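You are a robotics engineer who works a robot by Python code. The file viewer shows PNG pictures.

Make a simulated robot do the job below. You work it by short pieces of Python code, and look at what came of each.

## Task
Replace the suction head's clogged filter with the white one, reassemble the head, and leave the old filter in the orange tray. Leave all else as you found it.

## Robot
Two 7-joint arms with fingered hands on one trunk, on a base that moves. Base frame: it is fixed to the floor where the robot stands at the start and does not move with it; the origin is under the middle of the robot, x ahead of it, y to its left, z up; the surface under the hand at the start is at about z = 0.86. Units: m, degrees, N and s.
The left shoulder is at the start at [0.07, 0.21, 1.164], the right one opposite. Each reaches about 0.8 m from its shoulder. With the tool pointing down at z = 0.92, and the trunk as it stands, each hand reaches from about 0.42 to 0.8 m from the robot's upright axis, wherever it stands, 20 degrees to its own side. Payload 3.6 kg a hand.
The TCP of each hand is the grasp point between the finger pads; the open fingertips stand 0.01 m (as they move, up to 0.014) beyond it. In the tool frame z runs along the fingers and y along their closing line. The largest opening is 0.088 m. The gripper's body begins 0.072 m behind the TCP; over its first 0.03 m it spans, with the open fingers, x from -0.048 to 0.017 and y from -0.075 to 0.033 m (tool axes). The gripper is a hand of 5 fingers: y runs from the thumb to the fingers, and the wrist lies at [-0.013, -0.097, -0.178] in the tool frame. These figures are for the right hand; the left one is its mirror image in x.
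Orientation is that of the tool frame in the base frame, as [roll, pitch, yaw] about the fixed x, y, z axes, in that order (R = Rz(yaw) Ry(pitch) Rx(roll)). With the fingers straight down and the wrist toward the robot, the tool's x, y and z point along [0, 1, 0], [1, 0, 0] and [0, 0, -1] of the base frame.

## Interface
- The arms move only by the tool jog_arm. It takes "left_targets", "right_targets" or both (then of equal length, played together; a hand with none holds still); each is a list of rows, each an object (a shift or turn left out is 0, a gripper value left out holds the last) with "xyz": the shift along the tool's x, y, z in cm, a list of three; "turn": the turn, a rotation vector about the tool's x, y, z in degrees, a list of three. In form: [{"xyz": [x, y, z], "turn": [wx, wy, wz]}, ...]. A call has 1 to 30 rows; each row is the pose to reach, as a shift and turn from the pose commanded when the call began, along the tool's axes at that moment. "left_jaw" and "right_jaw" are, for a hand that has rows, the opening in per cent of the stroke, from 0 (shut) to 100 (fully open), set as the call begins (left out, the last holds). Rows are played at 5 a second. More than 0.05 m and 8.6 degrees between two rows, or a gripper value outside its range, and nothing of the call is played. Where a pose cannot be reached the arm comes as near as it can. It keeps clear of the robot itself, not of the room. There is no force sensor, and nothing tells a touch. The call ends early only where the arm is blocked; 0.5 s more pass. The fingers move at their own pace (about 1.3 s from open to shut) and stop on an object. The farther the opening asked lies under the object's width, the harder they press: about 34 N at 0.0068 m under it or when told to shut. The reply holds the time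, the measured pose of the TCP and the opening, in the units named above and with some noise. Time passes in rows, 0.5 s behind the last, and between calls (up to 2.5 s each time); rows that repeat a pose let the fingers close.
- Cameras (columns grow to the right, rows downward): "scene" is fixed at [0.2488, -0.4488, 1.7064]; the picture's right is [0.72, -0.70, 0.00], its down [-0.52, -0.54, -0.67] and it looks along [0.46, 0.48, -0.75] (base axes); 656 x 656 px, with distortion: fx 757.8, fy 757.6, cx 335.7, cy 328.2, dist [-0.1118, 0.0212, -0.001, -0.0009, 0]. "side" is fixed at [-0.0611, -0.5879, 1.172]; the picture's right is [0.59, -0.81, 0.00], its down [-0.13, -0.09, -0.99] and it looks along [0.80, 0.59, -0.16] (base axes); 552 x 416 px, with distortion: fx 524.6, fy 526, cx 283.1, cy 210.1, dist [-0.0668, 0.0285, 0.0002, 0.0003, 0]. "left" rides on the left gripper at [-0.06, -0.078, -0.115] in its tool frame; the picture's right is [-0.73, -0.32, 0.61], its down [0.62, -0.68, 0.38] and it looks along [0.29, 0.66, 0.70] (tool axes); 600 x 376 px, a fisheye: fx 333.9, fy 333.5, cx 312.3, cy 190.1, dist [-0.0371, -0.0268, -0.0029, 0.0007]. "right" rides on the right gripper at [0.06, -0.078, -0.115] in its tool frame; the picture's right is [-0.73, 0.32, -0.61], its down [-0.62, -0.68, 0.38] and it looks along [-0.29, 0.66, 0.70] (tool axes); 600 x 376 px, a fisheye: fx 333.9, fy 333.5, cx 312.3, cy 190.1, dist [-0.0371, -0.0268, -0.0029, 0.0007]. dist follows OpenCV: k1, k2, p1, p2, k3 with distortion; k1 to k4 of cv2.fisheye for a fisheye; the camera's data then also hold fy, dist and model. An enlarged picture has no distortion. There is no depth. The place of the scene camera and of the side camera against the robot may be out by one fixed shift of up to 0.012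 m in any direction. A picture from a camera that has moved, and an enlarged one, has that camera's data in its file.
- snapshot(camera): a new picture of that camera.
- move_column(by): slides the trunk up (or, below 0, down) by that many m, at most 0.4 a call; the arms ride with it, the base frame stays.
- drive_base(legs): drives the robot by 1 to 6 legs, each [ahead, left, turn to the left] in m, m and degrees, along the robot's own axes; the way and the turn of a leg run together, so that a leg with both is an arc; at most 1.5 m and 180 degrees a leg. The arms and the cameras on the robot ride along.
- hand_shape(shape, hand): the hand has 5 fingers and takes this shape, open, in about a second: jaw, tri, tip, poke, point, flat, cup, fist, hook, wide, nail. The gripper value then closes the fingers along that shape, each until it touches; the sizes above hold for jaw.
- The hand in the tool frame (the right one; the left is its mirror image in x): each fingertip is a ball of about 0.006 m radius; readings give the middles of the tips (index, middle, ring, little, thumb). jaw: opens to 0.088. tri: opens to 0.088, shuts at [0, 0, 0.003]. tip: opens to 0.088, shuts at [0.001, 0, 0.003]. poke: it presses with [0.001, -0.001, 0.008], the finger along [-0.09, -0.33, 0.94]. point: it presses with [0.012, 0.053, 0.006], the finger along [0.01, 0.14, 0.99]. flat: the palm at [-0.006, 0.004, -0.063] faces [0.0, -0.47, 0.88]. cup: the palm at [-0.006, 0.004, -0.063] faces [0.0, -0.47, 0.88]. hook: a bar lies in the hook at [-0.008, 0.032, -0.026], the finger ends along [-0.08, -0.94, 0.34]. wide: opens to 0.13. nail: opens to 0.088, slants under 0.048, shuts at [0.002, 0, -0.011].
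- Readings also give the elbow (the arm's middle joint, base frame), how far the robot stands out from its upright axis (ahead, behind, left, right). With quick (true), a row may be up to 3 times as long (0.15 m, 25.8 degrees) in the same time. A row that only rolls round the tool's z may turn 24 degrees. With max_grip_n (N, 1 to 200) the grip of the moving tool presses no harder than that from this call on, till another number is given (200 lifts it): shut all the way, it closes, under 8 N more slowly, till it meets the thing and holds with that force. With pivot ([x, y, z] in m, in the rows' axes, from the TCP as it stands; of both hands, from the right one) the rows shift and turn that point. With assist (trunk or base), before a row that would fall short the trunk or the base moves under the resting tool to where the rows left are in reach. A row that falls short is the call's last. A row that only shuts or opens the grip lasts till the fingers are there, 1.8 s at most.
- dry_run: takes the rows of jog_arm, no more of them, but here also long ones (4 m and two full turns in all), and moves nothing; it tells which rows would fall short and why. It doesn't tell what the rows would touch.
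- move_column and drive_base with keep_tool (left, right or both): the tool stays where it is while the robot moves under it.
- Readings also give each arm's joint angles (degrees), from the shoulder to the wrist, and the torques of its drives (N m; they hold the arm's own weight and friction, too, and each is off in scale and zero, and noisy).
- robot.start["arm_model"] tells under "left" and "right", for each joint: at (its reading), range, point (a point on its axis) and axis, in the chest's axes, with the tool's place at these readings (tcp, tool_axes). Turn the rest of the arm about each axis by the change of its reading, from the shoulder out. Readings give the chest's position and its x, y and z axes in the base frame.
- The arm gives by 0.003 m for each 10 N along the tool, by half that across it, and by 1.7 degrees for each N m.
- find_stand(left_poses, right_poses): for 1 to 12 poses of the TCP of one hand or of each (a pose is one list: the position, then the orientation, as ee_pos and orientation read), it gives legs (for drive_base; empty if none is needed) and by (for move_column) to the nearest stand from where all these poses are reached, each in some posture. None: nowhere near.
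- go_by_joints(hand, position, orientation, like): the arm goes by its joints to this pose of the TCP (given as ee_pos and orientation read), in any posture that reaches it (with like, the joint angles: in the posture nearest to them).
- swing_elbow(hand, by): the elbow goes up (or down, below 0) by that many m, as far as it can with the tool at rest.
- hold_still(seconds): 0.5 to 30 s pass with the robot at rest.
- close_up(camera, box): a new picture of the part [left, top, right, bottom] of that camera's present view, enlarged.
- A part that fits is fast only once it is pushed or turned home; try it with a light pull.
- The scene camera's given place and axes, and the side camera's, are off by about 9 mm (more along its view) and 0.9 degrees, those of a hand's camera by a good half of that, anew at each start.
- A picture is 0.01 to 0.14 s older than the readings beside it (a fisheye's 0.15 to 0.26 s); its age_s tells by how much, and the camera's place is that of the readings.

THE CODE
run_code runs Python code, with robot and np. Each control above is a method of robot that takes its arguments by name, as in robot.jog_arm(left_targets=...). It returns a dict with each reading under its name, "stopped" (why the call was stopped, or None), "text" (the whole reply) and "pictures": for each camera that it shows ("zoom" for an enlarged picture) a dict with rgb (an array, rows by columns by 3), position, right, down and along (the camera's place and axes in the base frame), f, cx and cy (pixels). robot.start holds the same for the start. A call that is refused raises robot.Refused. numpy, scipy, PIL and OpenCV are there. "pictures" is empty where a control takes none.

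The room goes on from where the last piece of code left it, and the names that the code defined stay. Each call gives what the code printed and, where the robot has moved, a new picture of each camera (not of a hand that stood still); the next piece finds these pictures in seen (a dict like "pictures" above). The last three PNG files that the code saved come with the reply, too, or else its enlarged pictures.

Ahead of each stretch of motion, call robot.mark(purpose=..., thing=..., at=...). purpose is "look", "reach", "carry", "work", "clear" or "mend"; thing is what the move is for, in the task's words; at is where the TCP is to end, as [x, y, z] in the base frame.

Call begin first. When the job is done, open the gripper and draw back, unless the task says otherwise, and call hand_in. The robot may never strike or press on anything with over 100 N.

Request:
begin()

```text
The code runs in /workdir/runs/start0.
time: 0.0
left_ee_pos: [0.433, 0.1042, 1.0794]
left_orientation: [-179.9, 0.0, 89.9]
left_width: 0.0875
left_shape: jaw
left_fingertips: [[-0.0054, 0.0491, 0.0019], [0.0087, 0.0498, 0.0028], [0.0229, 0.0502, 0.0004], [0.0364, 0.0477, -0.0163], [0.0005, -0.0506, 0.0011]]
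left_joint angles: [133.6, 41.3, -115.7, 132.4, 78.9, -71.0, 91.8]
left_joint torques: [8.66, -1.94, 4.73, -3.41, -0.57, -0.01, 0.1]
left_elbow: [0.2575, 0.3913, 1.3243]
right_ee_pos: [0.4212, -0.3815, 1.1266]
right_orientation: [-179.9, -0.2, 90.0]
right_width: 0.0877
right_shape: jaw
right_fingertips: [[0.0056, 0.0495, 0.0027], [-0.0091, 0.049, 0.0026], [-0.0227, 0.0494, 0.0001], [-0.0355, 0.0488, -0.0159], [0.0, -0.0497, 0.0006]]
right_joint angles: [29.5, 102.6, -8.1, 121.6, 92.7, -70.1, 31.1]
right_joint torques: [5.94, 9.2, 4.97, -0.92, -0.24, 0.3, 0.02]
right_elbow: [0.0636, -0.5112, 1.2342]
trunk travel left (down, up): [-0.7, 0.24]
robot x, y, heading: [-0.0023, -0.0023, -0.1]
stands out: [0.497, 0.267, 0.464, 0.583]
chest position: [0.0032, -0.0008, 1.1634]
chest axes: [[1.0, 0.0, -0.0019], [0.0, 1.0, 0.0009], [0.0019, -0.0009, 1.0]]
at 0 s; pictures: scene, right, left, side
```

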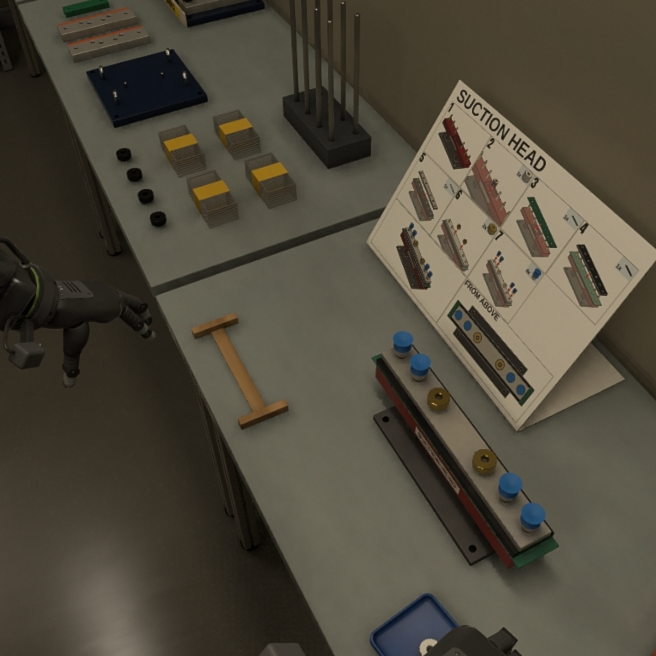

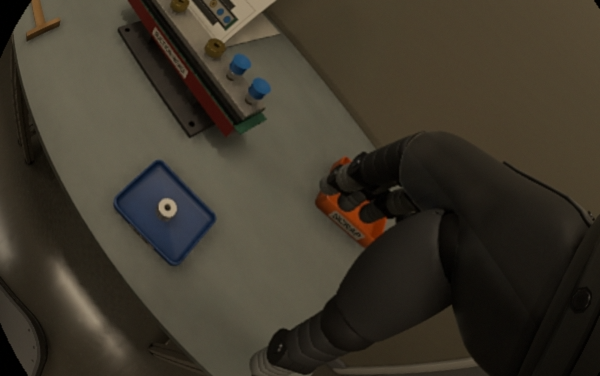

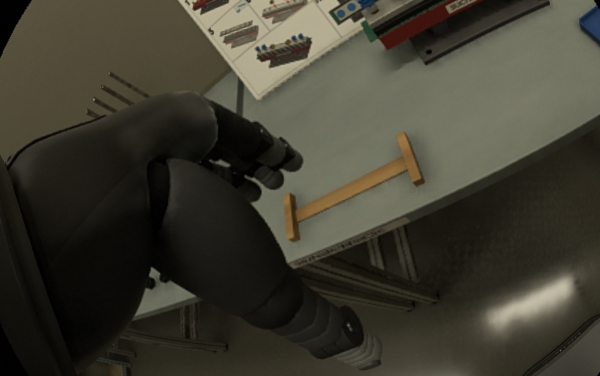

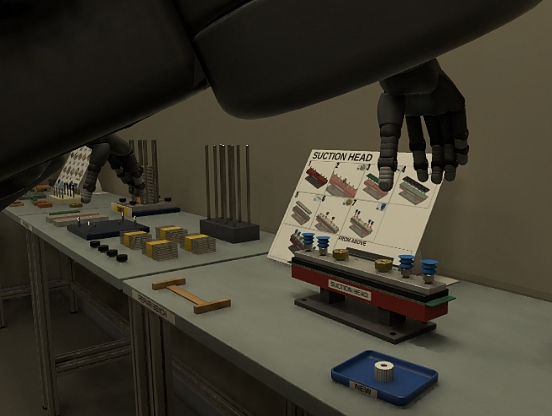

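```python
from PIL import Image
import json
def save(p,name):
    Image.fromarray(np.asarray(p['rgb']).astype('uint8')).save(name)
r=robot.close_up(camera='scene',box=[400,70,656,326]); save(r['pictures']['zoom'],'z1.png')
print({k:v for k,v in r['pictures']['zoom'].items() if k!='rgb'}, r['pictures']['zoom']['rgb'].shape)
r=robot.close_up(camera='scene',box=[360,190,600,430]); save(r['pictures']['zoom'],'z2.png')
r=robot.close_up(camera='scene',box=[350,320,610,580]); save(r['pictures']['zoom'],'z3.png')
print(robot.start.keys())
print(robot.start['arm_model'])
```

```text
{'position': array([ 0.2488, -0.4488,  1.7064]), 'right': array([ 0.718 , -0.6961,  0.    ]), 'down': array([-0.5189, -0.5353, -0.6665]), 'along': array([ 0.4639,  0.4785, -0.7455]), 'f': 1860.8, 'cx': -158.2, 'cy': 658.2, 'age_s': 0.083} (656, 656, 3)
dict_keys(['stopped', 'text', 'time', 'left_ee_pos', 'left_orientation', 'left_width', 'left_shape', 'left_fingertips', 'left_joint angles', 'left_joint torques', 'left_elbow', 'right_ee_pos', 'right_orientation', 'right_width', 'right_shape', 'right_fingertips', 'right_joint angles', 'right_joint torques', 'right_elbow', 'trunk travel left (down, up)', 'robot x, y, heading', 'stands out', 'chest position', 'chest axes', 'pictures', 'arm_model'])
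{'left': {'at': [133.63, 41.32, -115.71, 132.41, 78.95, -70.98, 91.84], 'range': [[-66.0, 170.0], [-23.0, 147.0], [-147.0, 147.0], [2.0, 144.0], [-164.0, 164.0], [-81.0, 81.0], [-172.0, 172.0]], 'point': [[0.0678, 0.1434, 0.0001], [0.0678, 0.2113, 0.0001], [0.1178, 0.2721, 0.0478], [0.2556, 0.3943, 0.1621], [0.2976, 0.3071, 0.1493], [0.3319, 0.1199, 0.0944], [0.3651, 0.1199, 0.0506]], 'axis': [[0.0, -1.0, 0.0009], [-0.6913, 0.0006, 0.7226], [-0.5427, -0.6607, -0.5186], [0.4159, 0.3251, -0.8493], [-0.1728, 0.9452, 0.2772], [-0.7966, 0.0314, -0.6037], [-0.604, 0.0006, 0.797]], 'slides': [False, False, False, False, False, False, False], 'tcp': [0.4292, 0.1072, -0.0831], 'tool_axes': [[-0.0002, 1.0, -0.0009], [1.0, 0.0002, 0.0028], [0.0028, -0.0009, -1.0]]}, 'right': {'at': [29.49, 102.59, -8.06, 121.64, 92.73, -70.14, 31.11], 'range': [[-66.0, 170.0], [-23.0, 147.0], [-147.0, 147.0], [2.0, 144.0], [-164.0, 164.0], [-81.0, 81.0], [-172.0, 172.0]], 'point': [[0.0678, -0.1414, 0.0004], [0.0678, -0.2093, 0.0005], [0.0579, -0.2991, 0.018], [0.0618, -0.5095, 0.0696], [0.1523, -0.4889, 0.1001], [0.32, -0.3926, 0.1427], [0.3532, -0.3926, 0.0988]], 'axis': [[0.0, -1.0, 0.0009], [-0.8696, -0.0004, -0.4938], [-0.1077, -0.9758, 0.1904], [-0.3553, 0.2167, 0.9093], [0.847, 0.4861, 0.2151], [0.4118, -0.856, 0.3125], [0.6039, -0.0005, -0.7971]], 'slides': [False, False, False, False, False, False, False], 'tcp': [0.4173, -0.3801, -0.0349], 'tool_axes': [[0.0, 1.0, -0.0006], [1.0, 0.0, 0.0026], [0.0026, -0.0006, -1.0]]}}
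at 0 s; pictures: z1.png, z2.png, z3.png
```

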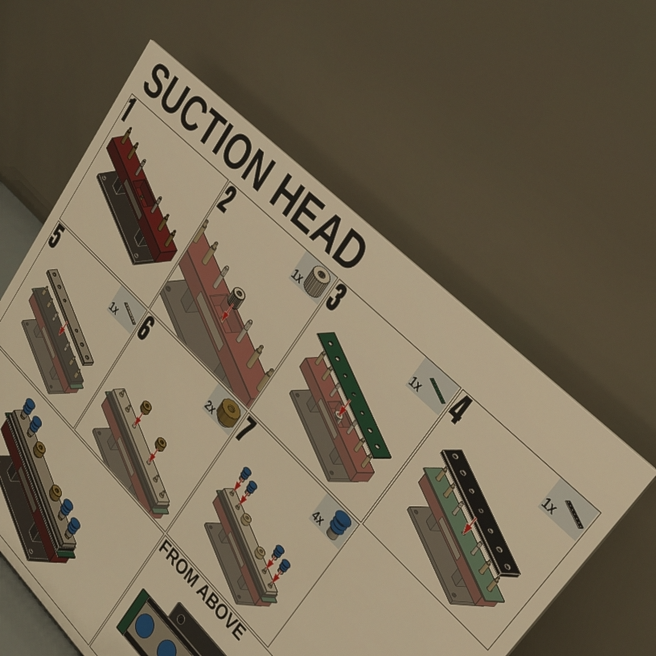

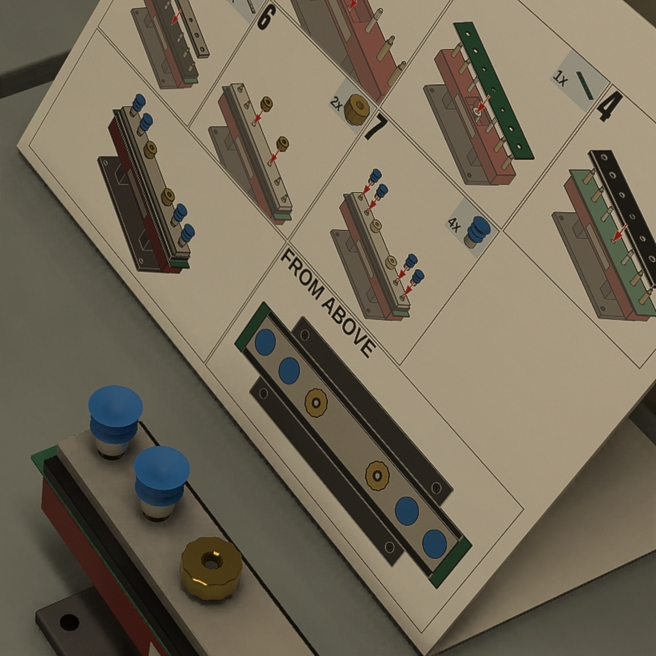

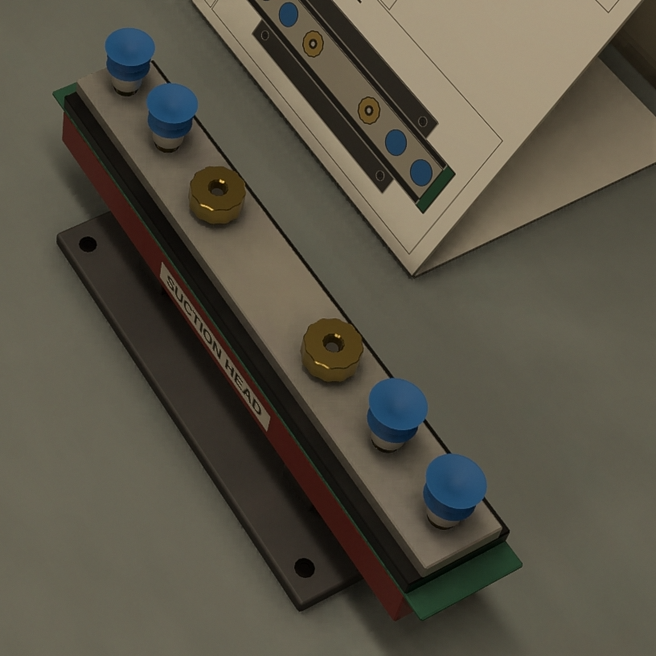

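```python
r=robot.close_up(camera='scene',box=[425,105,545,225]); save(r['pictures']['zoom'],'z1.png')
r=robot.close_up(camera='scene',box=[505,180,645,320]); save(r['pictures']['zoom'],'z2.png')
r=robot.close_up(camera='scene',box=[390,160,550,320]); save(r['pictures']['zoom'],'z3.png')
```

```text
at 0 s; pictures: z1.png, z2.png, z3.png
```

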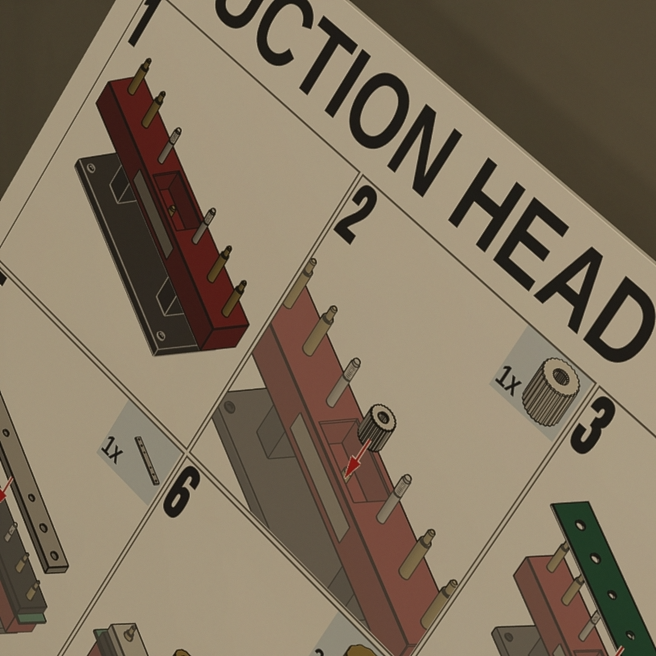

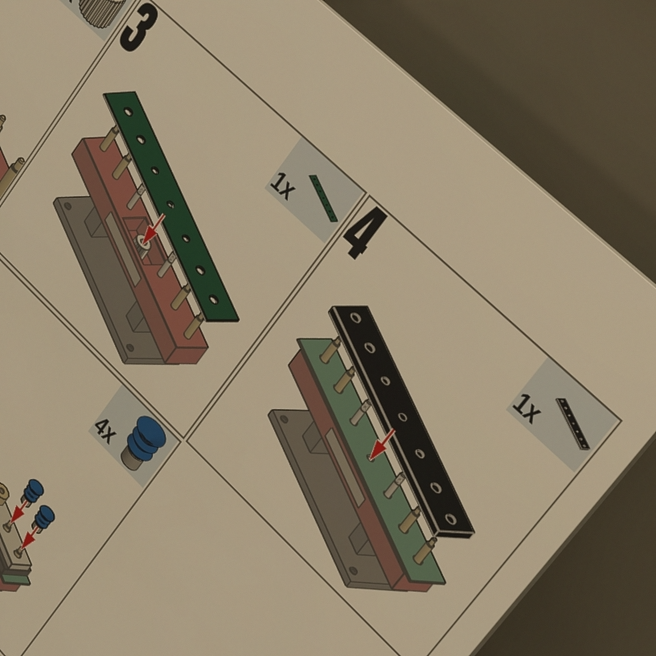

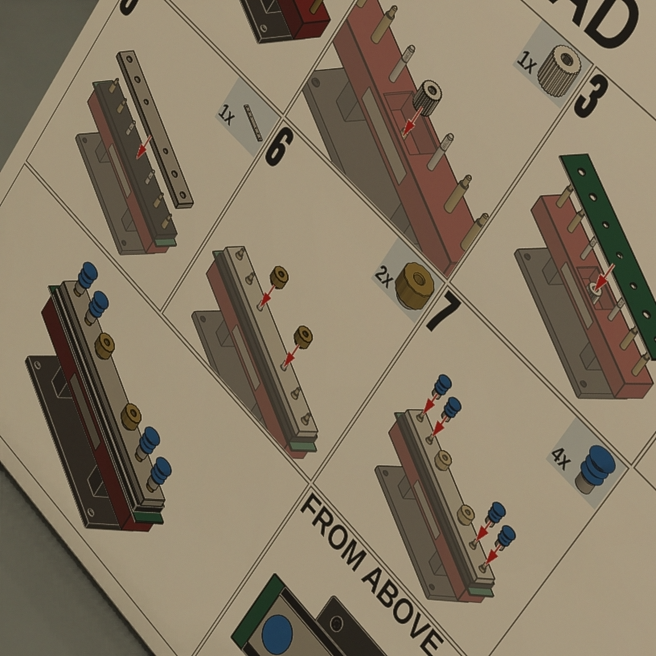

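```python
r=robot.close_up(camera='side',box=[280,210,470,353]); save(r['pictures']['zoom'],'z1.png')
r=robot.close_up(camera='side',box=[320,325,440,415]); save(r['pictures']['zoom'],'z2.png')
r=robot.close_up(camera='side',box=[270,140,450,276]); save(r['pictures']['zoom'],'z3.png')
```

```text
at 0 s; pictures: z1.png, z2.png, z3.png
```

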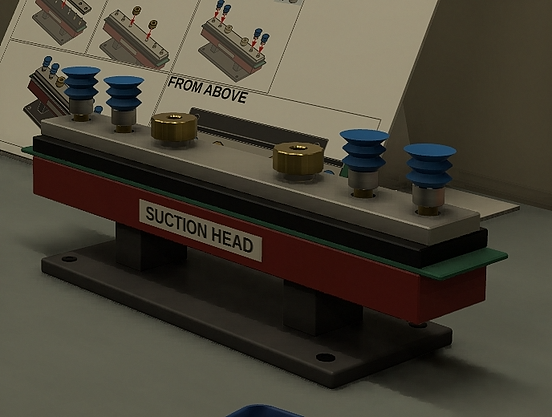

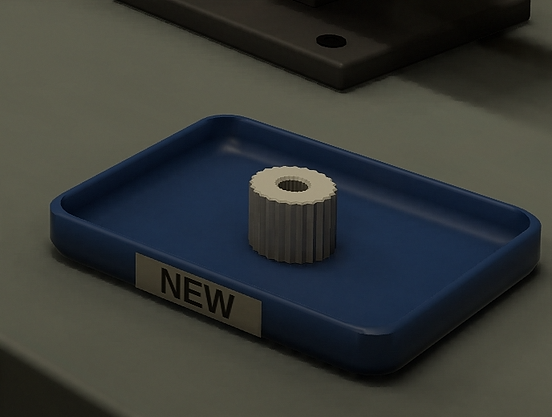

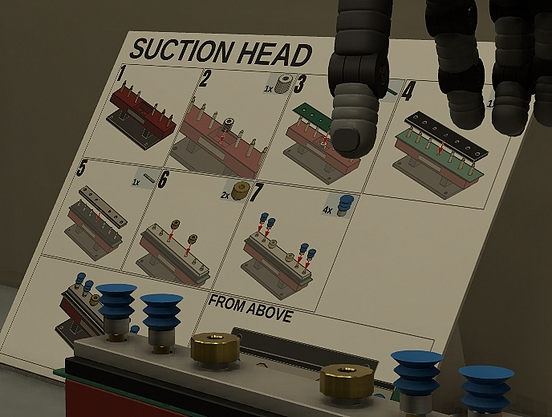

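```python
r=robot.close_up(camera='scene',box=[170,300,310,440]); save(r['pictures']['zoom'],'z1.png')
r=robot.close_up(camera='side',box=[120,250,250,348]); save(r['pictures']['zoom'],'z2.png')
r=robot.close_up(camera='right',box=[250,130,450,255]); save(r['pictures']['zoom'],'z3.png')
for c,p in robot.start['pictures'].items(): print(c,{k:v for k,v in p.items() if k!='rgb'})
```

```text
scene {'position': array([ 0.2488, -0.4488,  1.7064]), 'right': array([ 0.718 , -0.6961,  0.    ]), 'down': array([-0.5189, -0.5353, -0.6665]), 'along': array([ 0.4639,  0.4785, -0.7455]), 'f': 757.8, 'cx': 335.7, 'cy': 328.2, 'fy': 757.6, 'dist': array([-0.1118,  0.0212, -0.001 , -0.0009,  0.    ]), 'model': 'radial', 'age_s': 0.083}
right {'position': array([ 0.3429, -0.3229,  1.2409]), 'right': array([ 0.322 , -0.7266,  0.6069]), 'down': array([-0.6814, -0.6229, -0.3842]), 'along': array([ 0.6573, -0.2898, -0.6957]), 'f': 333.9, 'cx': 312.3, 'cy': 190.1, 'fy': 333.5, 'dist': array([-0.0371, -0.0268, -0.0029,  0.0007]), 'model': 'fisheye', 'age_s': 0.224}
left {'position': array([0.3546, 0.0449, 1.1948]), 'right': array([-0.3227, -0.726 , -0.6073]), 'down': array([-0.6827,  0.623 , -0.382 ]), 'along': array([ 0.6557,  0.2913, -0.6966]), 'f': 333.9, 'cx': 312.3, 'cy': 190.1, 'fy': 333.5, 'dist': array([-0.0371, -0.0268, -0.0029,  0.0007]), 'model': 'fisheye', 'age_s': 0.215}
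side {'position': array([-0.0611, -0.5879,  1.172 ]), 'right': array([ 0.593 , -0.8052,  0.    ]), 'down': array([-0.1253, -0.0923, -0.9878]), 'along': array([ 0.7954,  0.5858, -0.1557]), 'f': 524.6, 'cx': 283.1, 'cy': 210.1, 'fy': 526.0, 'dist': array([-0.0668,  0.0285,  0.0002,  0.0003,  0.    ]), 'model': 'radial', 'age_s': 0.066}
at 0 s; pictures: z1.png, z2.png, z3.png
```

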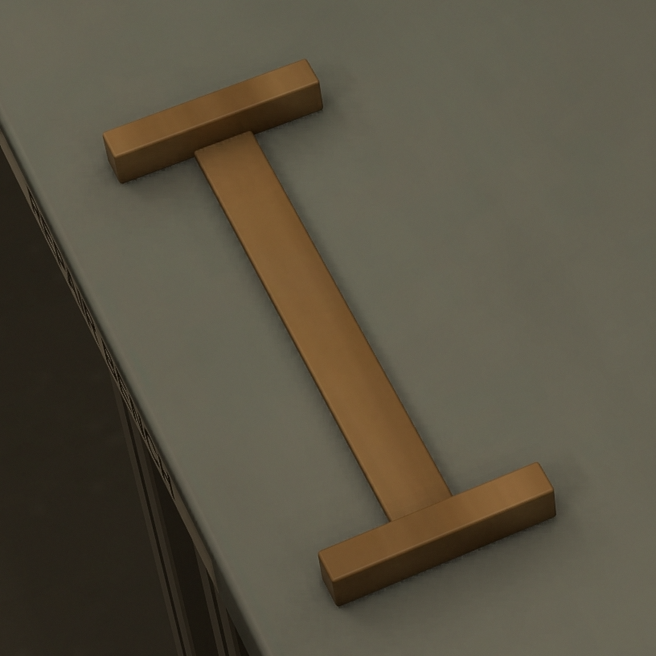

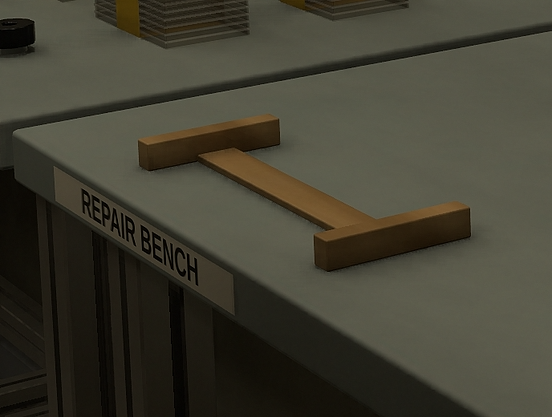

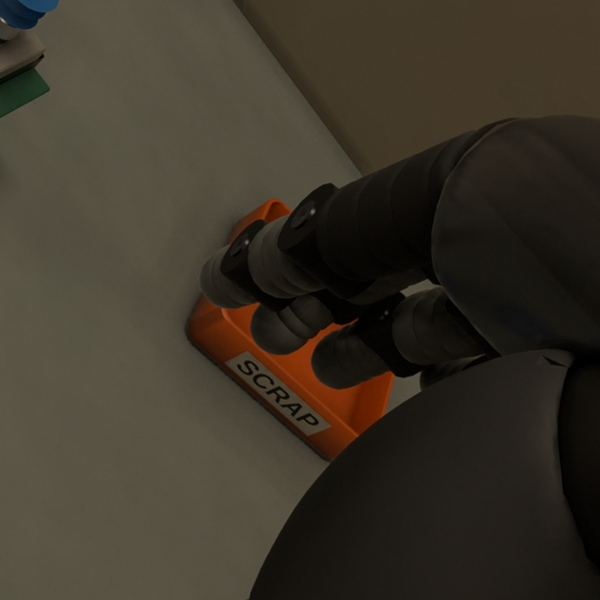

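```python
import cv2, pickle
from scipy.spatial.transform import Rotation as Rot
from scipy.optimize import least_squares
from PIL import ImageDraw
np.set_printoptions(precision=4,suppress=True,linewidth=160)
def camR(p):
    R=np.array([p['right'],p['down'],p['along']],float).T
    U,S,Vt=np.linalg.svd(R); return U@Vt
def ray_cam(p,uv):
    u,v=uv
    f=p['f']; fy=p.get('fy',f)
    if 'dist' in p and p.get('dist') is not None:
        K=np.array([[f,0,p['cx']],[0,fy,p['cy']],[0,0,1.]])
        pt=np.array([[[u,v]]],float)
        if p['model']=='fisheye':
            x,y=cv2.fisheye.undistortPoints(pt,K,np.array(p['dist'],float))[0,0]
        else:
            x,y=cv2.undistortPoints(pt,K,np.array(p['dist'],float))[0,0]
    else:
        x,y=(u-p['cx'])/f,(v-p['cy'])/fy
    d=np.array([x,y,1.]); return d/np.linalg.norm(d)
def ray(p,uv): return np.array(p['position'],float), camR(p)@ray_cam(p,uv)
def proj(p,X):
    X=np.atleast_2d(np.array(X,float))
    Xc=(X-np.array(p['position']))@camR(p)
    f=p['f']; fy=p.get('fy',f)
    if 'dist' in p and p.get('dist') is not None:
        K=np.array([[f,0,p['cx']],[0,fy,p['cy']],[0,0,1.]])
        if p['model']=='fisheye':
            o=cv2.fisheye.projectPoints(Xc.reshape(-1,1,3),np.zeros(3),np.zeros(3),K,np.array(p['dist'],float))[0]
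        else:
            o=cv2.projectPoints(Xc.reshape(-1,1,3),np.zeros(3),np.zeros(3),K,np.array(p['dist'],float))[0]
        return o.reshape(-1,2)
    return np.c_[Xc[:,0]/Xc[:,2]*f+p['cx'],Xc[:,1]/Xc[:,2]*fy+p['cy']]
def onz(p,uv,z):
    o,d=ray(p,uv); return o+d*(z-o[2])/d[2]
def tri(obs):
    A=np.zeros((3,3));b=np.zeros(3)
    rs=[ray(p,uv) for p,uv in obs]
    for o,d in rs:
        M=np.eye(3)-np.outer(d,d);A+=M;b+=M@o
    X=np.linalg.solve(A,b)
    return X,[float(np.linalg.norm(np.cross(X-o,d))) for o,d in rs]
P={}
def zoom(name,cam,box,sv=True):
    r=robot.close_up(camera=cam,box=[int(b) for b in box]); p=r['pictures']['zoom']; p=dict(p); p['cam']=cam
    p['rd']={k:r.get(k) for k in r if k not in('pictures','text')}
    P[name]=p
    if sv: save(p,name+'.png')
    return p
S0=robot.start['pictures']
zoom('r0a','right',[110,0,290,150]); zoom('r0b','right',[100,150,230,280]); zoom('l0a','left',[270,110,440,260])
print(P['r0a']['rd'].keys())
for n in P: print(n,{k:v for k,v in P[n].items() if k not in('rgb','rd')},P[n]['rgb'].shape)
```

```text
dict_keys(['stopped', '2.25 times; it has an f, cx and cy of its own'])
r0a {'position': array([ 0.3429, -0.3229,  1.2409]), 'right': array([ 0.322 , -0.7266,  0.6069]), 'down': array([-0.6814, -0.6229, -0.3842]), 'along': array([ 0.6573, -0.2898, -0.6957]), 'f': 752.8, 'cx': 650.6, 'cy': 651.4, 'age_s': 0.224, 'cam': 'right'} (600, 600, 3)
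r0b {'position': array([ 0.3429, -0.3229,  1.2409]), 'right': array([ 0.322 , -0.7266,  0.6069]), 'down': array([-0.6814, -0.6229, -0.3842]), 'along': array([ 0.6573, -0.2898, -0.6957]), 'f': 1118.2, 'cx': 882.6, 'cy': 193.6, 'age_s': 0.224, 'cam': 'right'} (600, 600, 3)
l0a {'position': array([0.3546, 0.0449, 1.1948]), 'right': array([-0.3227, -0.726 , -0.6073]), 'down': array([-0.6827,  0.623 , -0.382 ]), 'along': array([ 0.6557,  0.2913, -0.6966]), 'f': 1099.9, 'cx': 143.3, 'cy': 318.8, 'age_s': 0.215, 'cam': 'left'} (600, 600, 3)
at 0 s; pictures: r0a.png, r0b.png, l0a.png
```

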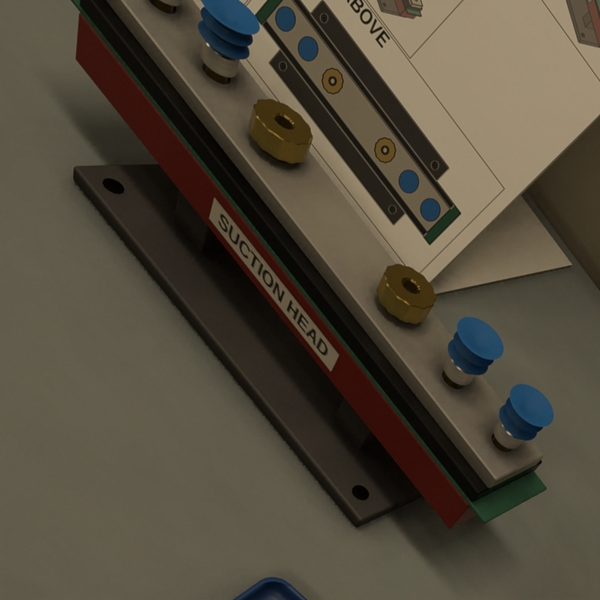

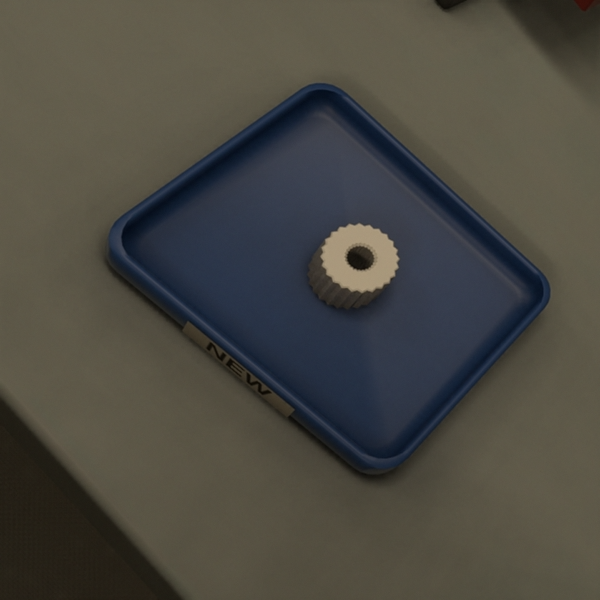

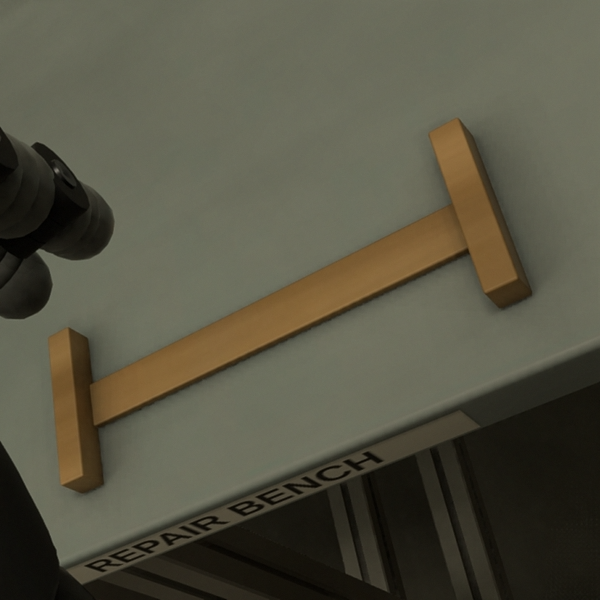

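```python
zoom('s0a','scene',[355,320,485,450]); zoom('s0b','scene',[440,440,570,570]); zoom('s0c','scene',[355,570,475,656])
```

```text
at 0 s; pictures: s0a.png, s0b.png, s0c.png
```

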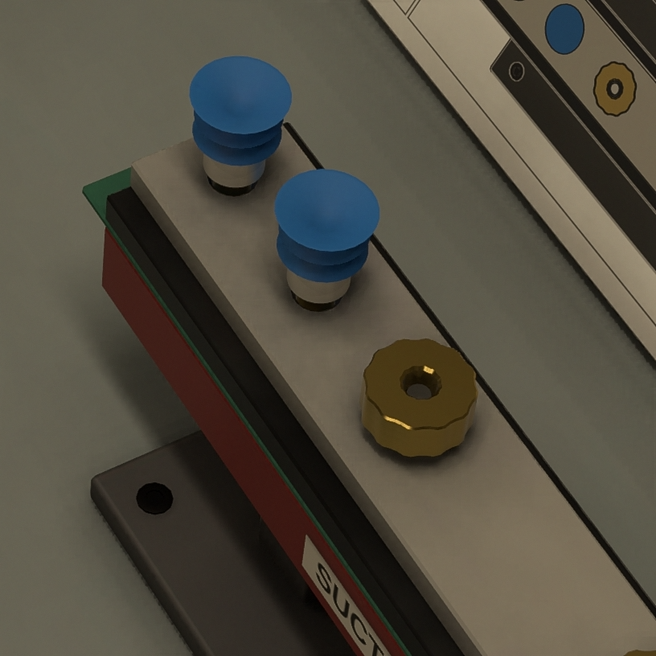

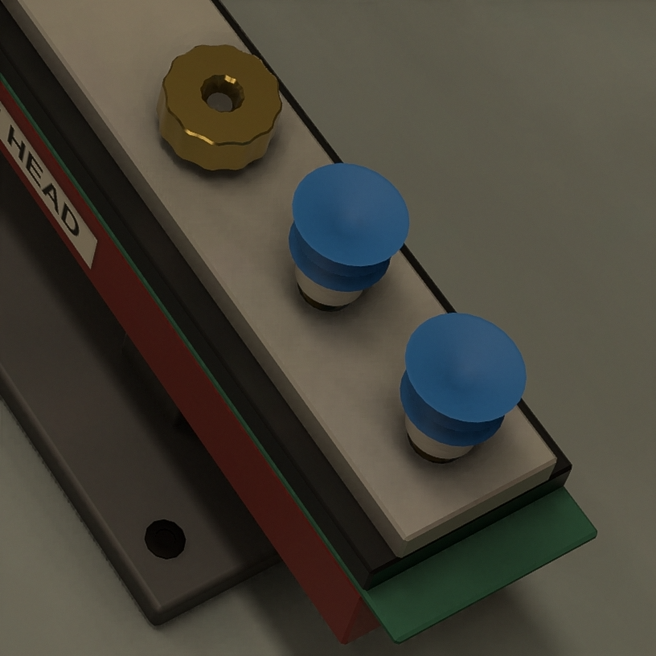

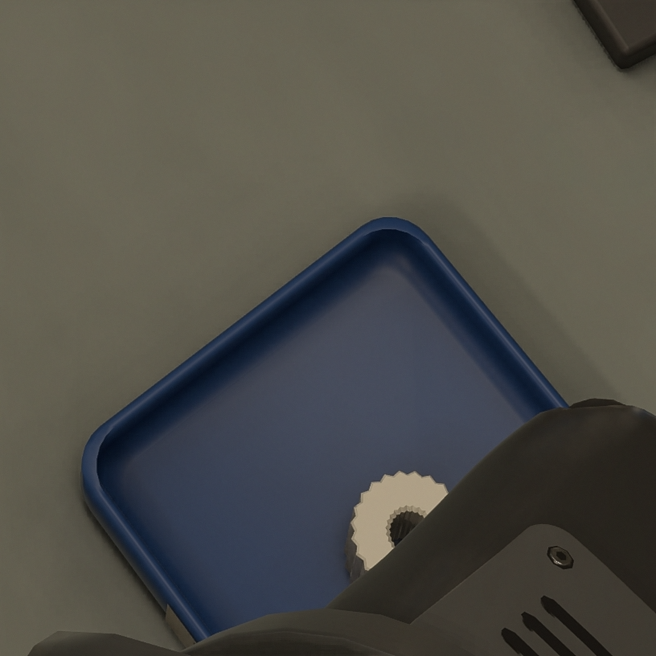

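```python
zoom('d0a','side',[280,222,380,297]); zoom('d0b','side',[362,245,462,345]); zoom('l0b','left',[340,0,570,100])
```

```text
at 0 s; pictures: d0a.png, d0b.png, l0b.png
```

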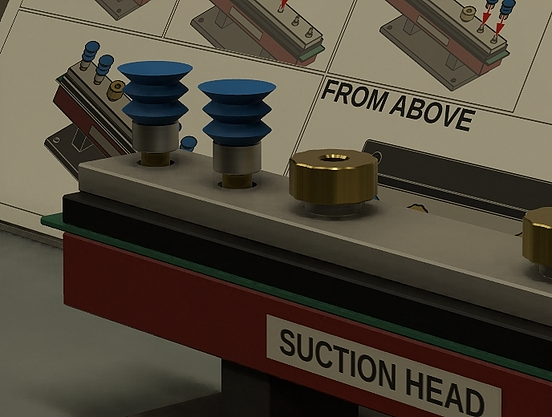

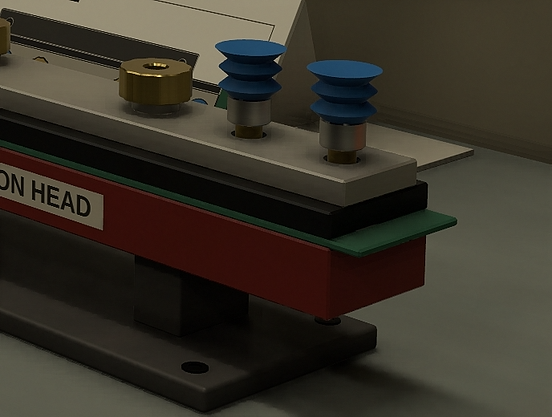

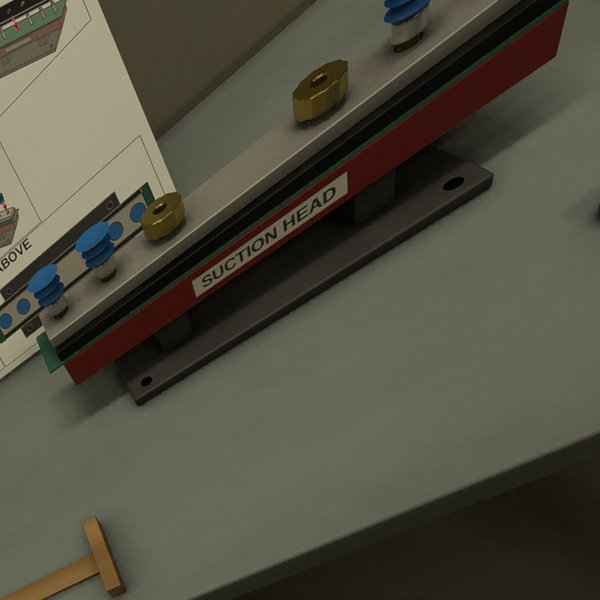

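```python
zoom('s0d','scene',[170,300,310,440]); zoom('d0d','side',[140,255,240,330]); zoom('d0c','side',[320,325,440,415])
```

```text
at 0 s; pictures: s0d.png, d0d.png, d0c.png
```

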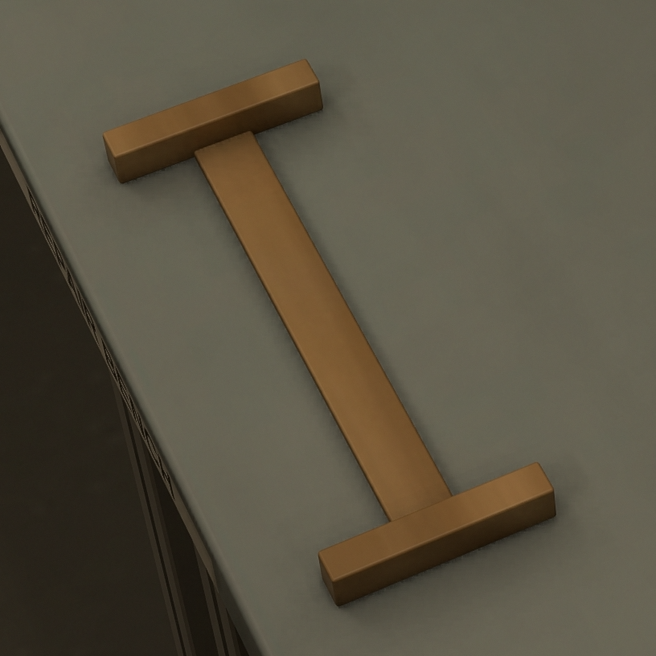

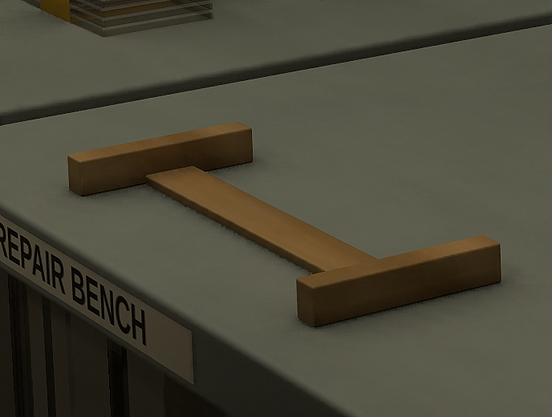

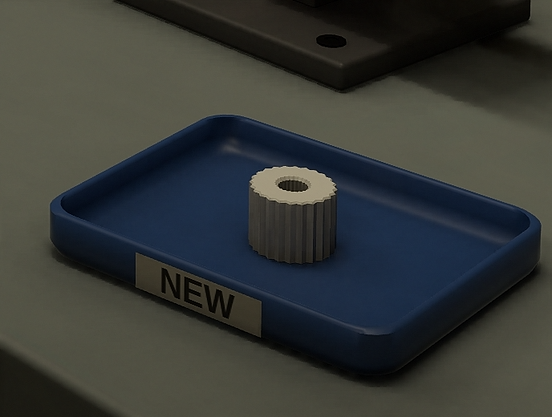

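```python
OBS={
'c1':[('s0a',241,95),('d0a',155,68),('l0b',42,279)],
'c2':[('s0a',327,210),('d0a',237,86),('l0b',92,237)],
'n1':[('s0a',420,382),('d0a',334,157),('l0b',161,208),('r0a',285,122)],
'n2':[('s0b',221,93),('d0b',156,66),('l0b',319,79),('r0a',411,285)],
'c3':[('s0b',351,214),('d0b',250,47),('r0a',480,339)],
'c4':[('s0b',465,367),('d0b',345,68),('r0a',531,405)],
'hL':[('s0a',154,498),('l0b',146,381),('r0a',113,186)],
'hR':[('s0b',165,539),('d0b',194,367),('l0b',454,184),('r0a',360,492),('d0c',331,40)],
'fil':[('s0c',407,526),('r0b',360,257),('d0c',293,184)],
'rA':[('s0d',103,133),('d0d',68,156),('l0a',62,485)],  # far bar top, front-left
'rB':[('s0d',307,59),('d0d',239,123),('l0a',49,336)],
'rC':[('s0d',333,580),('d0d',312,289),('l0a',518,279)],
'rD':[('s0d',553,489),('d0d',500,244),('l0a',458,118)],
'rCb':[('s0d',338,605),('d0d',314,327),('l0a',531,294)],
'gR1':[('s0b',398,640),('d0b',362,253),('r0a',486,522)],
'gR2':[('s0b',597,533),('d0b',457,219),('r0a',546,488)],
'gL1':[('s0a',83,188),('d0a',42,217),('l0b',51,373)],
}
# camera corrections: fixed cams in base frame; hand cams in camera frame
CORR={c:np.zeros(6) for c in('scene','side','left','right')}
def cor(p,C=None,cam=None):
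    C=C or CORR; cam=cam or p['cam']; x=C[cam]
    R=camR(p); q=dict(p)
    R2=R@Rot.from_rotvec(x[3:]).as_matrix()
    q['position']=np.array(p['position'])+R@x[:3]
    q['right'],q['down'],q['along']=R2.T
    return q
def BA(OBS,extra=None,verbose=True):
    names=list(OBS); cams=['scene','side','left','right']
    X0=[tri([(cor(P[n]),(u,v)) for n,u,v in OBS[k]])[0] for k in names]
    def un(x):
        return {c:x[6*i:6*i+6] for i,c in enumerate(cams)},{k:x[24+3*i:27+3*i] for i,k in enumerate(names)}
    def res(x):
        C,X=un(x); r=[]; cp={}
        for k in names:
            for n,u,v in OBS[k]:
                if n not in cp: cp[n]=cor(P[n],C)
                r+=list((proj(cp[n],X[k])[0]-[u,v])/1.5)
        for c in cams:
            s=(0.007,np.radians(.6)) if c in('scene','side') else (0.003,np.radians(.33))
            r+=list(C[c][:3]/s[0])+list(C[c][3:]/s[1])
        if extra: r+=list(extra(C,X))
        return np.array(r)
    s=least_squares(res,np.r_[np.concatenate([CORR[c] for c in cams]),np.concatenate(X0)],x_scale=0.01)
    C,X=un(s.x)
    cov=np.linalg.inv(s.jac.T@s.jac); sd=np.sqrt(np.diag(cov))
    if verbose:
        for c in cams: print(c,C[c][:3]*1000,np.degrees(C[c][3:]))
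        for i,k in enumerate(names):
            print(k,X[k],(sd[24+3*i:27+3*i]*1000).round(1),[ (n,round(float(np.linalg.norm(proj(cor(P[n],C),X[k])[0]-[u,v])),1)) for n,u,v in OBS[k]])
    return C,X
def ex0(C,X):
    r=[]
    for a,b in[('c1','c2'),('c1','c3'),('c1','c4'),('n1','n2'),('hL','hR'),('rA','rB'),('rA','rC'),('rA','rD'),('gR1','gR2'),('gR1','gL1')]:
        r.append((X[a][2]-X[b][2])/0.0004)
    return r
C,X=BA(OBS,ex0)
```

```text
scene [-0.3432 -4.238  -0.1607] [-0.1153 -0.534  -0.7202]
side [ 1.4963 -4.9105  4.4455] [ 0.5595 -0.2902  0.5189]
left [3.244  2.7055 2.9832] [-0.2221  0.2697  0.264 ]
right [ 2.9016 -0.6104 -2.5606] [0.0373 0.2081 0.3153]
c1 [ 0.7398 -0.0512  0.9896] [4.  2.8 3.1] [('s0a', 0.2), ('d0a', 0.4), ('l0b', 0.6)]
c2 [ 0.728  -0.0913  0.9897] [3.9 2.7 3.1] [('s0a', 0.1), ('d0a', 0.2), ('l0b', 0.5)]
n1 [ 0.7153 -0.1353  0.974 ] [3.8 2.6 3.2] [('s0a', 1.0), ('d0a', 0.3), ('l0b', 0.4), ('r0a', 1.1)]
n2 [ 0.6876 -0.2304  0.974 ] [3.6 2.4 3.2] [('s0b', 0.6), ('d0b', 0.7), ('l0b', 1.3), ('r0a', 0.6)]
c3 [ 0.6747 -0.2744  0.9896] [3.5 2.4 3.1] [('s0b', 0.9), ('d0b', 1.2), ('r0a', 0.8)]
c4 [ 0.663  -0.3143  0.9897] [3.5 2.5 3.1] [('s0b', 0.5), ('d0b', 0.5), ('r0a', 1.3)]
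hL [ 0.6954 -0.0719  0.8789] [3.8 2.8 3.7] [('s0a', 0.1), ('l0b', 0.5), ('r0a', 0.3)]
hR [ 0.6372 -0.2721  0.8789] [3.4 2.5 3.7] [('s0b', 1.2), ('d0b', 1.0), ('l0b', 0.6), ('r0a', 0.7), ('d0c', 0.4)]
fil [ 0.5106 -0.3188  0.8895] [2.8 2.4 3.6] [('s0c', 1.2), ('r0b', 0.9), ('d0c', 0.9)]
rA [0.6018 0.2348 0.8809] [3.6 4.2 3.6] [('s0d', 0.1), ('d0d', 0.9), ('l0a', 0.7)]
rB [0.6686 0.2159 0.8809] [4.  4.2 3.6] [('s0d', 0.6), ('d0d', 0.4), ('l0a', 1.0)]
rC [0.5488 0.0523 0.8808] [3.1 3.  3.6] [('s0d', 0.9), ('d0d', 0.8), ('l0a', 0.4)]
rD [0.6151 0.0334 0.881 ] [3.4 3.  3.6] [('s0d', 0.5), ('d0d', 0.5), ('l0a', 0.5)]
rCb [0.5493 0.0525 0.868 ] [3.1 3.  3.6] [('s0d', 0.8), ('d0d', 0.9), ('l0a', 0.2)]
gR1 [ 0.6297 -0.3346  0.9361] [3.3 2.5 3.4] [('s0b', 0.6), ('d0b', 1.4), ('r0a', 0.3)]
gR2 [ 0.6821 -0.3495  0.9362] [3.7 2.7 3.4] [('s0b', 0.5), ('d0b', 0.7), ('r0a', 0.8)]
gL1 [ 0.722  -0.0159  0.9363] [4.  2.9 3.4] [('s0a', 0.6), ('d0a', 1.3), ('l0b', 1.3)]
at 0 s; pictures: none, as the robot has not moved
```

```python
CORR.update(C)
def setH(X):
    global H0,HU,HV
    pts=np.array([X[k] for k in('c1','c2','n1','n2','c3','c4')]); H0=pts.mean(0); H0[2]=0
    d=np.linalg.svd(pts[:,:2]-H0[:2])[2][0]; d*=np.sign(d[1]); HU=np.r_[d,0]; HV=np.array([d[1],-d[0],0])
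setH(X)
def toH(p): p=np.array(p)-H0; return np.array([p@HU,p@HV,p[2]])
def frH(u,v,z): return H0+u*HU+v*HV+np.array([0,0,z])
print(H0,HU,np.degrees(np.arctan2(HV[1],HV[0])))
for k in X: print(k,toH(X[k])*1000)
def T(*obs):
    x,e=tri([(cor(P[n]),(u,v)) for n,u,v in obs]); return x,e
for nm,obs in {
 'greyR front top':[('s0b',404,540),('d0b',346,181),('r0a',495,481)],
 'greyR back top':[('s0b',556,459),('d0b',416,160),('r0a',541,455)],
 'greyR front bot':[('s0b',403,556),('d0b',346,205)],
 'greyL front top':[('s0a',133,162),('d0a',79,164)],
 'blackR front top':[('s0b',368,570),('d0b',331,212)],
 'blackR back top':[('s0b',571,466),('d0b',428,184)],
 'blackR front bot':[('s0b',367,588),('d0b',331,238)],
 'blackL front top':[('s0a',108,197),('d0a',63,197)],
 'redR front bot':[('s0b',343,642),('d0b',329,318)],
 'redL front bot':[('s0a',103,286),('d0a',64,304)],
 'base R front top':[('s0b',153,612),('d0b',204,390)],
 }.items():
    x,e=T(*obs); print(nm,toH(x)*1000,np.round(np.array(e)*1000,1))
def prof(n,axis,pts):
    p=cor(P[n]); 
    for nm,(ul,ur,v) in pts.items():
        out=[]
        for u in(ul,ur):
            o,d=ray(p,(u,v)); t=((axis[:2]-o[:2])@d[:2])/(d[:2]@d[:2]); out.append(o+d*t)
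        print(nm,'dia',round(np.linalg.norm(out[0]-out[1])*1000,1),'z',round((out[0][2]+out[1][2])*500,1))
prof('d0b',X['c4'],{'top':(307,383,68),'neck1':(322,367,82),'b1':(311,378,89),'b2':(311,377,108),'sleeve top':(320,367,120),'sleeve bot':(320,367,146),'stem':(328,358,160)})
prof('d0b',X['n2'],{'top':(119,193,66),'bot':(119,193,96),'collar':(129,183,110)})
prof('d0c',X['fil'],{'top':(248,339,184),'bot':(248,337,246),'hole':(277,309,184)})
zoom('d0e','side',[395,250,455,295]);zoom('d0f','side',[352,245,412,290])
```

```text
[ 0.7014 -0.1828  0.    ] [0.28 0.96 0.  ] -16.25814488155865
c1 [137.0641   0.0077 989.6348]
c2 [ 95.291   -0.0598 989.6985]
n1 [ 49.5202   0.0553 974.0433]
n2 [-49.5166   0.0057 974.0192]
c3 [-95.361    0.0234 989.6206]
c4 [-136.9977   -0.0323  989.6783]
hL [104.7793 -36.8516 878.907 ]
hR [-103.7182  -36.6922  878.8803]
fil [-183.953  -145.0734  889.4829]
rA [ 372.9921 -212.521   880.8786]
rB [ 373.5289 -143.1578  880.9004]
rC [ 183.0278 -212.332   880.8036]
rD [ 183.3479 -143.4072  881.0335]
rCb [ 183.2622 -211.9512  868.0449]
gR1 [-165.7681  -26.3778  936.139 ]
gR2 [-165.3893   28.1228  936.214 ]
gL1 [165.9599 -26.9304 936.25  ]
greyR front top [-153.7232  -20.6445  956.471 ] [0.3 0.7 0.7]
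greyR back top [-152.3857   20.9704  955.854 ] [0.6 0.4 0.8]
greyR front bot [-153.724   -19.1522  948.0515] [0.1 0.1]
greyL front top [153.7247 -19.886  956.2851] [0. 0.]
blackR front top [-153.0071  -27.1361  947.0193] [0.4 0.4]
blackR back top [-152.9371   28.0185  946.2096] [0. 0.]
blackR front bot [-153.1561  -26.0574  937.6318] [0.1 0.1]
blackL front top [153.735  -26.8283 945.8432] [0. 0.]
redR front bot [-153.0864  -26.1088  909.1601] [0.2 0.2]
redL front bot [153.5702 -26.7624 908.4627] [0.1 0.1]
base R front top [-117.8737  -48.7087  877.7529] [0.3 0.3]
top dia 25.7 z 989.9
neck1 dia 15.2 z 984.8
b1 dia 22.7 z 982.3
b2 dia 22.4 z 975.5
sleeve top dia 15.9 z 971.1
sleeve bot dia 16.0 z 961.7
stem dia 10.2 z 956.6
top dia 27.9 z 973.9
bot dia 27.9 z 962.0
collar dia 20.4 z 956.5
top dia 24.5 z 889.6
bot dia 24.1 z 871.5
hole dia 8.6 z 889.5
at 0 s; pictures: d0e.png, d0f.png
```

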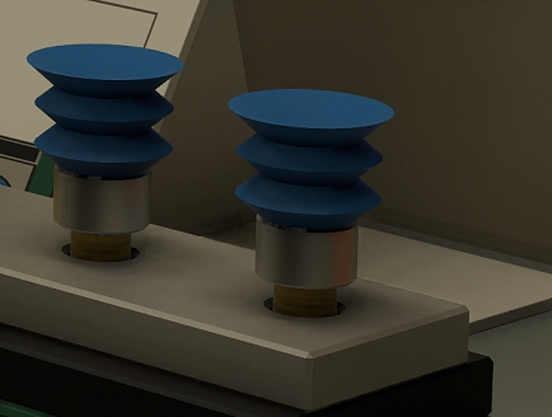

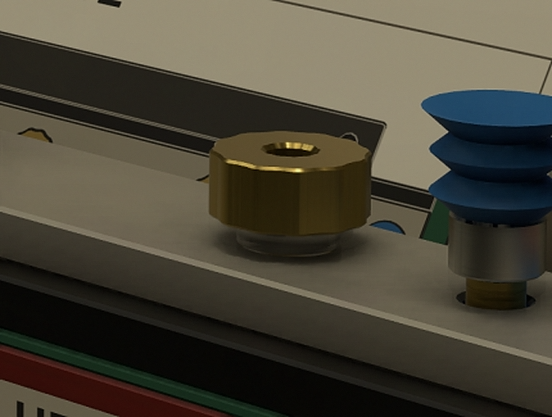

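```python
AM=robot.start['arm_model']
def fk(hand,q,full=False):
    m=AM[hand]; R=np.eye(3); t=np.zeros(3); pts=[];axs=[]
    for i in range(7):
        a=np.array(m['axis'][i]);a/=np.linalg.norm(a);p=np.array(m['point'][i])
        pts.append(R@p+t);axs.append(R@a)
        Ri=Rot.from_rotvec(a*np.radians(q[i]-m['at'][i])).as_matrix()
        t=t+R@(p-Ri@p); R=R@Ri
    pos=R@np.array(m['tcp'])+t; Rt=R@np.array(m['tool_axes']).T
    return (pos,Rt,np.array(pts),np.array(axs)) if full else (pos,Rt)
def ik(hand,pos,Rt,q0,it=60,margin=3,center=0.05):
    lo,hi=np.array(AM[hand]['range']).T; lo=lo+margin;hi=hi-margin; q=np.array(q0,float); mid=(lo+hi)/2
    for k in range(it):
        p,R,pts,axs=fk(hand,q,True)
        e=np.r_[pos-p,0.2*Rot.from_matrix(Rt@R.T).as_rotvec()]
        if np.linalg.norm(e)<3e-4 and k>3: break
        J=np.r_[np.cross(axs,p-pts).T,0.2*axs.T]
        act=np.ones(7,bool)
        for _ in range(3):
            Ja=J*act; Ji=Ja.T@np.linalg.inv(Ja@Ja.T+1e-4*np.eye(6))
            g=-np.radians(((q-mid)/(hi-lo)*2)**5*60)*center*act*(k<it//2)
            dq=np.degrees(Ji@e+(np.eye(7)-Ji@Ja)@g)
            bad=((q+dq>hi)&(q>=hi-1e-6))|((q+dq<lo)&(q<=lo+1e-6))
            if not (bad&act).any(): break
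            act&=~bad
        dq*=min(1,15/np.abs(dq).max()); q=np.clip(q+dq,lo,hi)
    return q,np.linalg.norm(e)
def Rdown(yaw): return Rot.from_euler('xyz',[180,0,yaw],degrees=True).as_matrix()
def yawrange(hand,pc,y0=90):
    q=np.array(AM[hand]['at'],float)
    p0,_=fk(hand,q)
    for s in np.linspace(0,1,6)[1:]: q,e=ik(hand,p0+(pc-p0)*s,Rdown(90+(y0-90)*s),q)
    if e>1e-3: return None
    out=[]
    for sg in(-1,1):
        qq=q.copy();y=y0
        while abs(y-y0)<270:
            q2,e=ik(hand,pc,Rdown(y+sg*10),qq)
            if e>1e-3 or np.abs(q2-qq).max()>45: break
            qq=q2;y+=sg*10
        out.append(y-90)
    return out
for d in(0.72,0.62,0.55):
  for up in(0,0.12,0.22):
    print(d,up,[ (h,u,yawrange(h,np.array([d,u,0.97-1.1634-up]))) for h in('right',) for u in(-0.05,0.05)])
sc=cor(dict(S0['scene'],cam='scene')); sd=cor(dict(S0['side'],cam='side')); rc=cor(dict(S0['right'],cam='right'))
for nm,uv in {'boardL':(367,243),'boardR':(519,430),'board back':(624,379),'edge1':(156,295),'edge2':(335,655),'back':(385,218),'far':(656,345)}.items(): print(nm,toH(onz(sc,uv,0.868)))
print('board top',[toH(tri([(sc,a),(sd,b)])[0]) for a,b in [((461,80),(311,150))]])
for nm,uv in {'or1':(187,335),'or2':(330,462)}.items(): pass
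for nm,uv in {'or_fl':(316,203),'or_fr':(366,247),'or_bl':(346,157)}.items(): print(nm,toH(onz(rc,uv,0.868 if nm!='or_bl' else 0.89)),onz(rc,uv,0.868))
for nm,uv in {'b1':(160,160),'b2':(216,218),'b3':(175,266),'b4':(113,203)}.items(): print(nm,toH(onz(rc,uv,0.88)))
```

```text
0.72 0 [('right', -0.05, None), ('right', 0.05, None)]
0.72 0.12 [('right', -0.05, None), ('right', 0.05, None)]
0.72 0.22 [('right', -0.05, None), ('right', 0.05, None)]
0.62 0 [('right', -0.05, None), ('right', 0.05, None)]
0.62 0.12 [('right', -0.05, None), ('right', 0.05, None)]
0.62 0.22 [('right', -0.05, None), ('right', 0.05, None)]
0.55 0 [('right', -0.05, None), ('right', 0.05, None)]
0.55 0.12 [('right', -0.05, None), ('right', 0.05, None)]
0.55 0.22 [('right', -0.05, None), ('right', 0.05, None)]
boardL [0.4328 0.1136 0.868 ]
boardR [0.014  0.1179 0.868 ]
board back [0.015  0.3048 0.868 ]
edge1 [ 0.4759 -0.2362  0.868 ]
edge2 [-0.1376 -0.2354  0.868 ]
back [0.475  0.1717 0.868 ]
far [0.042  0.3921 0.868 ]
board top [array([0.4337, 0.2605, 1.1312])]
or_fl [-0.3074  0.0715  0.868 ] [ 0.684  -0.4979  0.868 ]
or_fr [-0.4257  0.1016  0.868 ] [ 0.6798 -0.6199  0.868 ]
or_bl [-0.2835  0.1822  0.89  ] [ 0.8251 -0.5173  0.868 ]
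b1 [-0.1271 -0.111   0.88  ]
b2 [-0.2284 -0.0958  0.88  ]
b3 [-0.2416 -0.1793  0.88  ]
b4 [-0.1413 -0.1957  0.88  ]
at 0 s; pictures: none, as the robot has not moved
```

```python
def orth(R):
    U,S,Vt=np.linalg.svd(R); return U@Vt
q=np.array(AM['right']['at'],float)
p0,R0=fk('right',q); print(p0,R0)
pc=np.array([0.62,-0.05,0.97-1.1634])
for s in np.linspace(0,1,6)[1:]:
    q,e=ik('right',p0+(pc-p0)*s,Rdown(90),q); print(q,e,fk('right',q)[0])
```

```text
[ 0.4173 -0.3801 -0.0349] [[ 0.      1.      0.0026]
 [ 1.      0.     -0.0006]
 [-0.0006  0.0026 -1.    ]]
[ -8.1647 115.1349  17.477  123.4926  88.9113 -55.3273  47.4427] 6.229929482126647e-05 [ 0.4578 -0.314  -0.0666]
[-26.9239 130.717   27.0803 120.681   83.3689 -45.2861  64.5719] 1.522938254481686e-05 [ 0.4984 -0.2481 -0.0983]
[-41.4038 143.4069  35.8    113.3235  78.4816 -43.1708  77.0826] 4.0320175278995365e-05 [ 0.5389 -0.1821 -0.13  ]
[-63.     144.      57.6976 104.8184  68.8293 -53.8079  78.2768] 0.013911781363304395 [ 0.5733 -0.1244 -0.1584]
[-63.     144.      53.5631 105.554   62.002  -41.0368  85.4819] 0.08191107647750272 [ 0.5812 -0.1015 -0.1675]
at 0 s; pictures: none, as the robot has not moved
```

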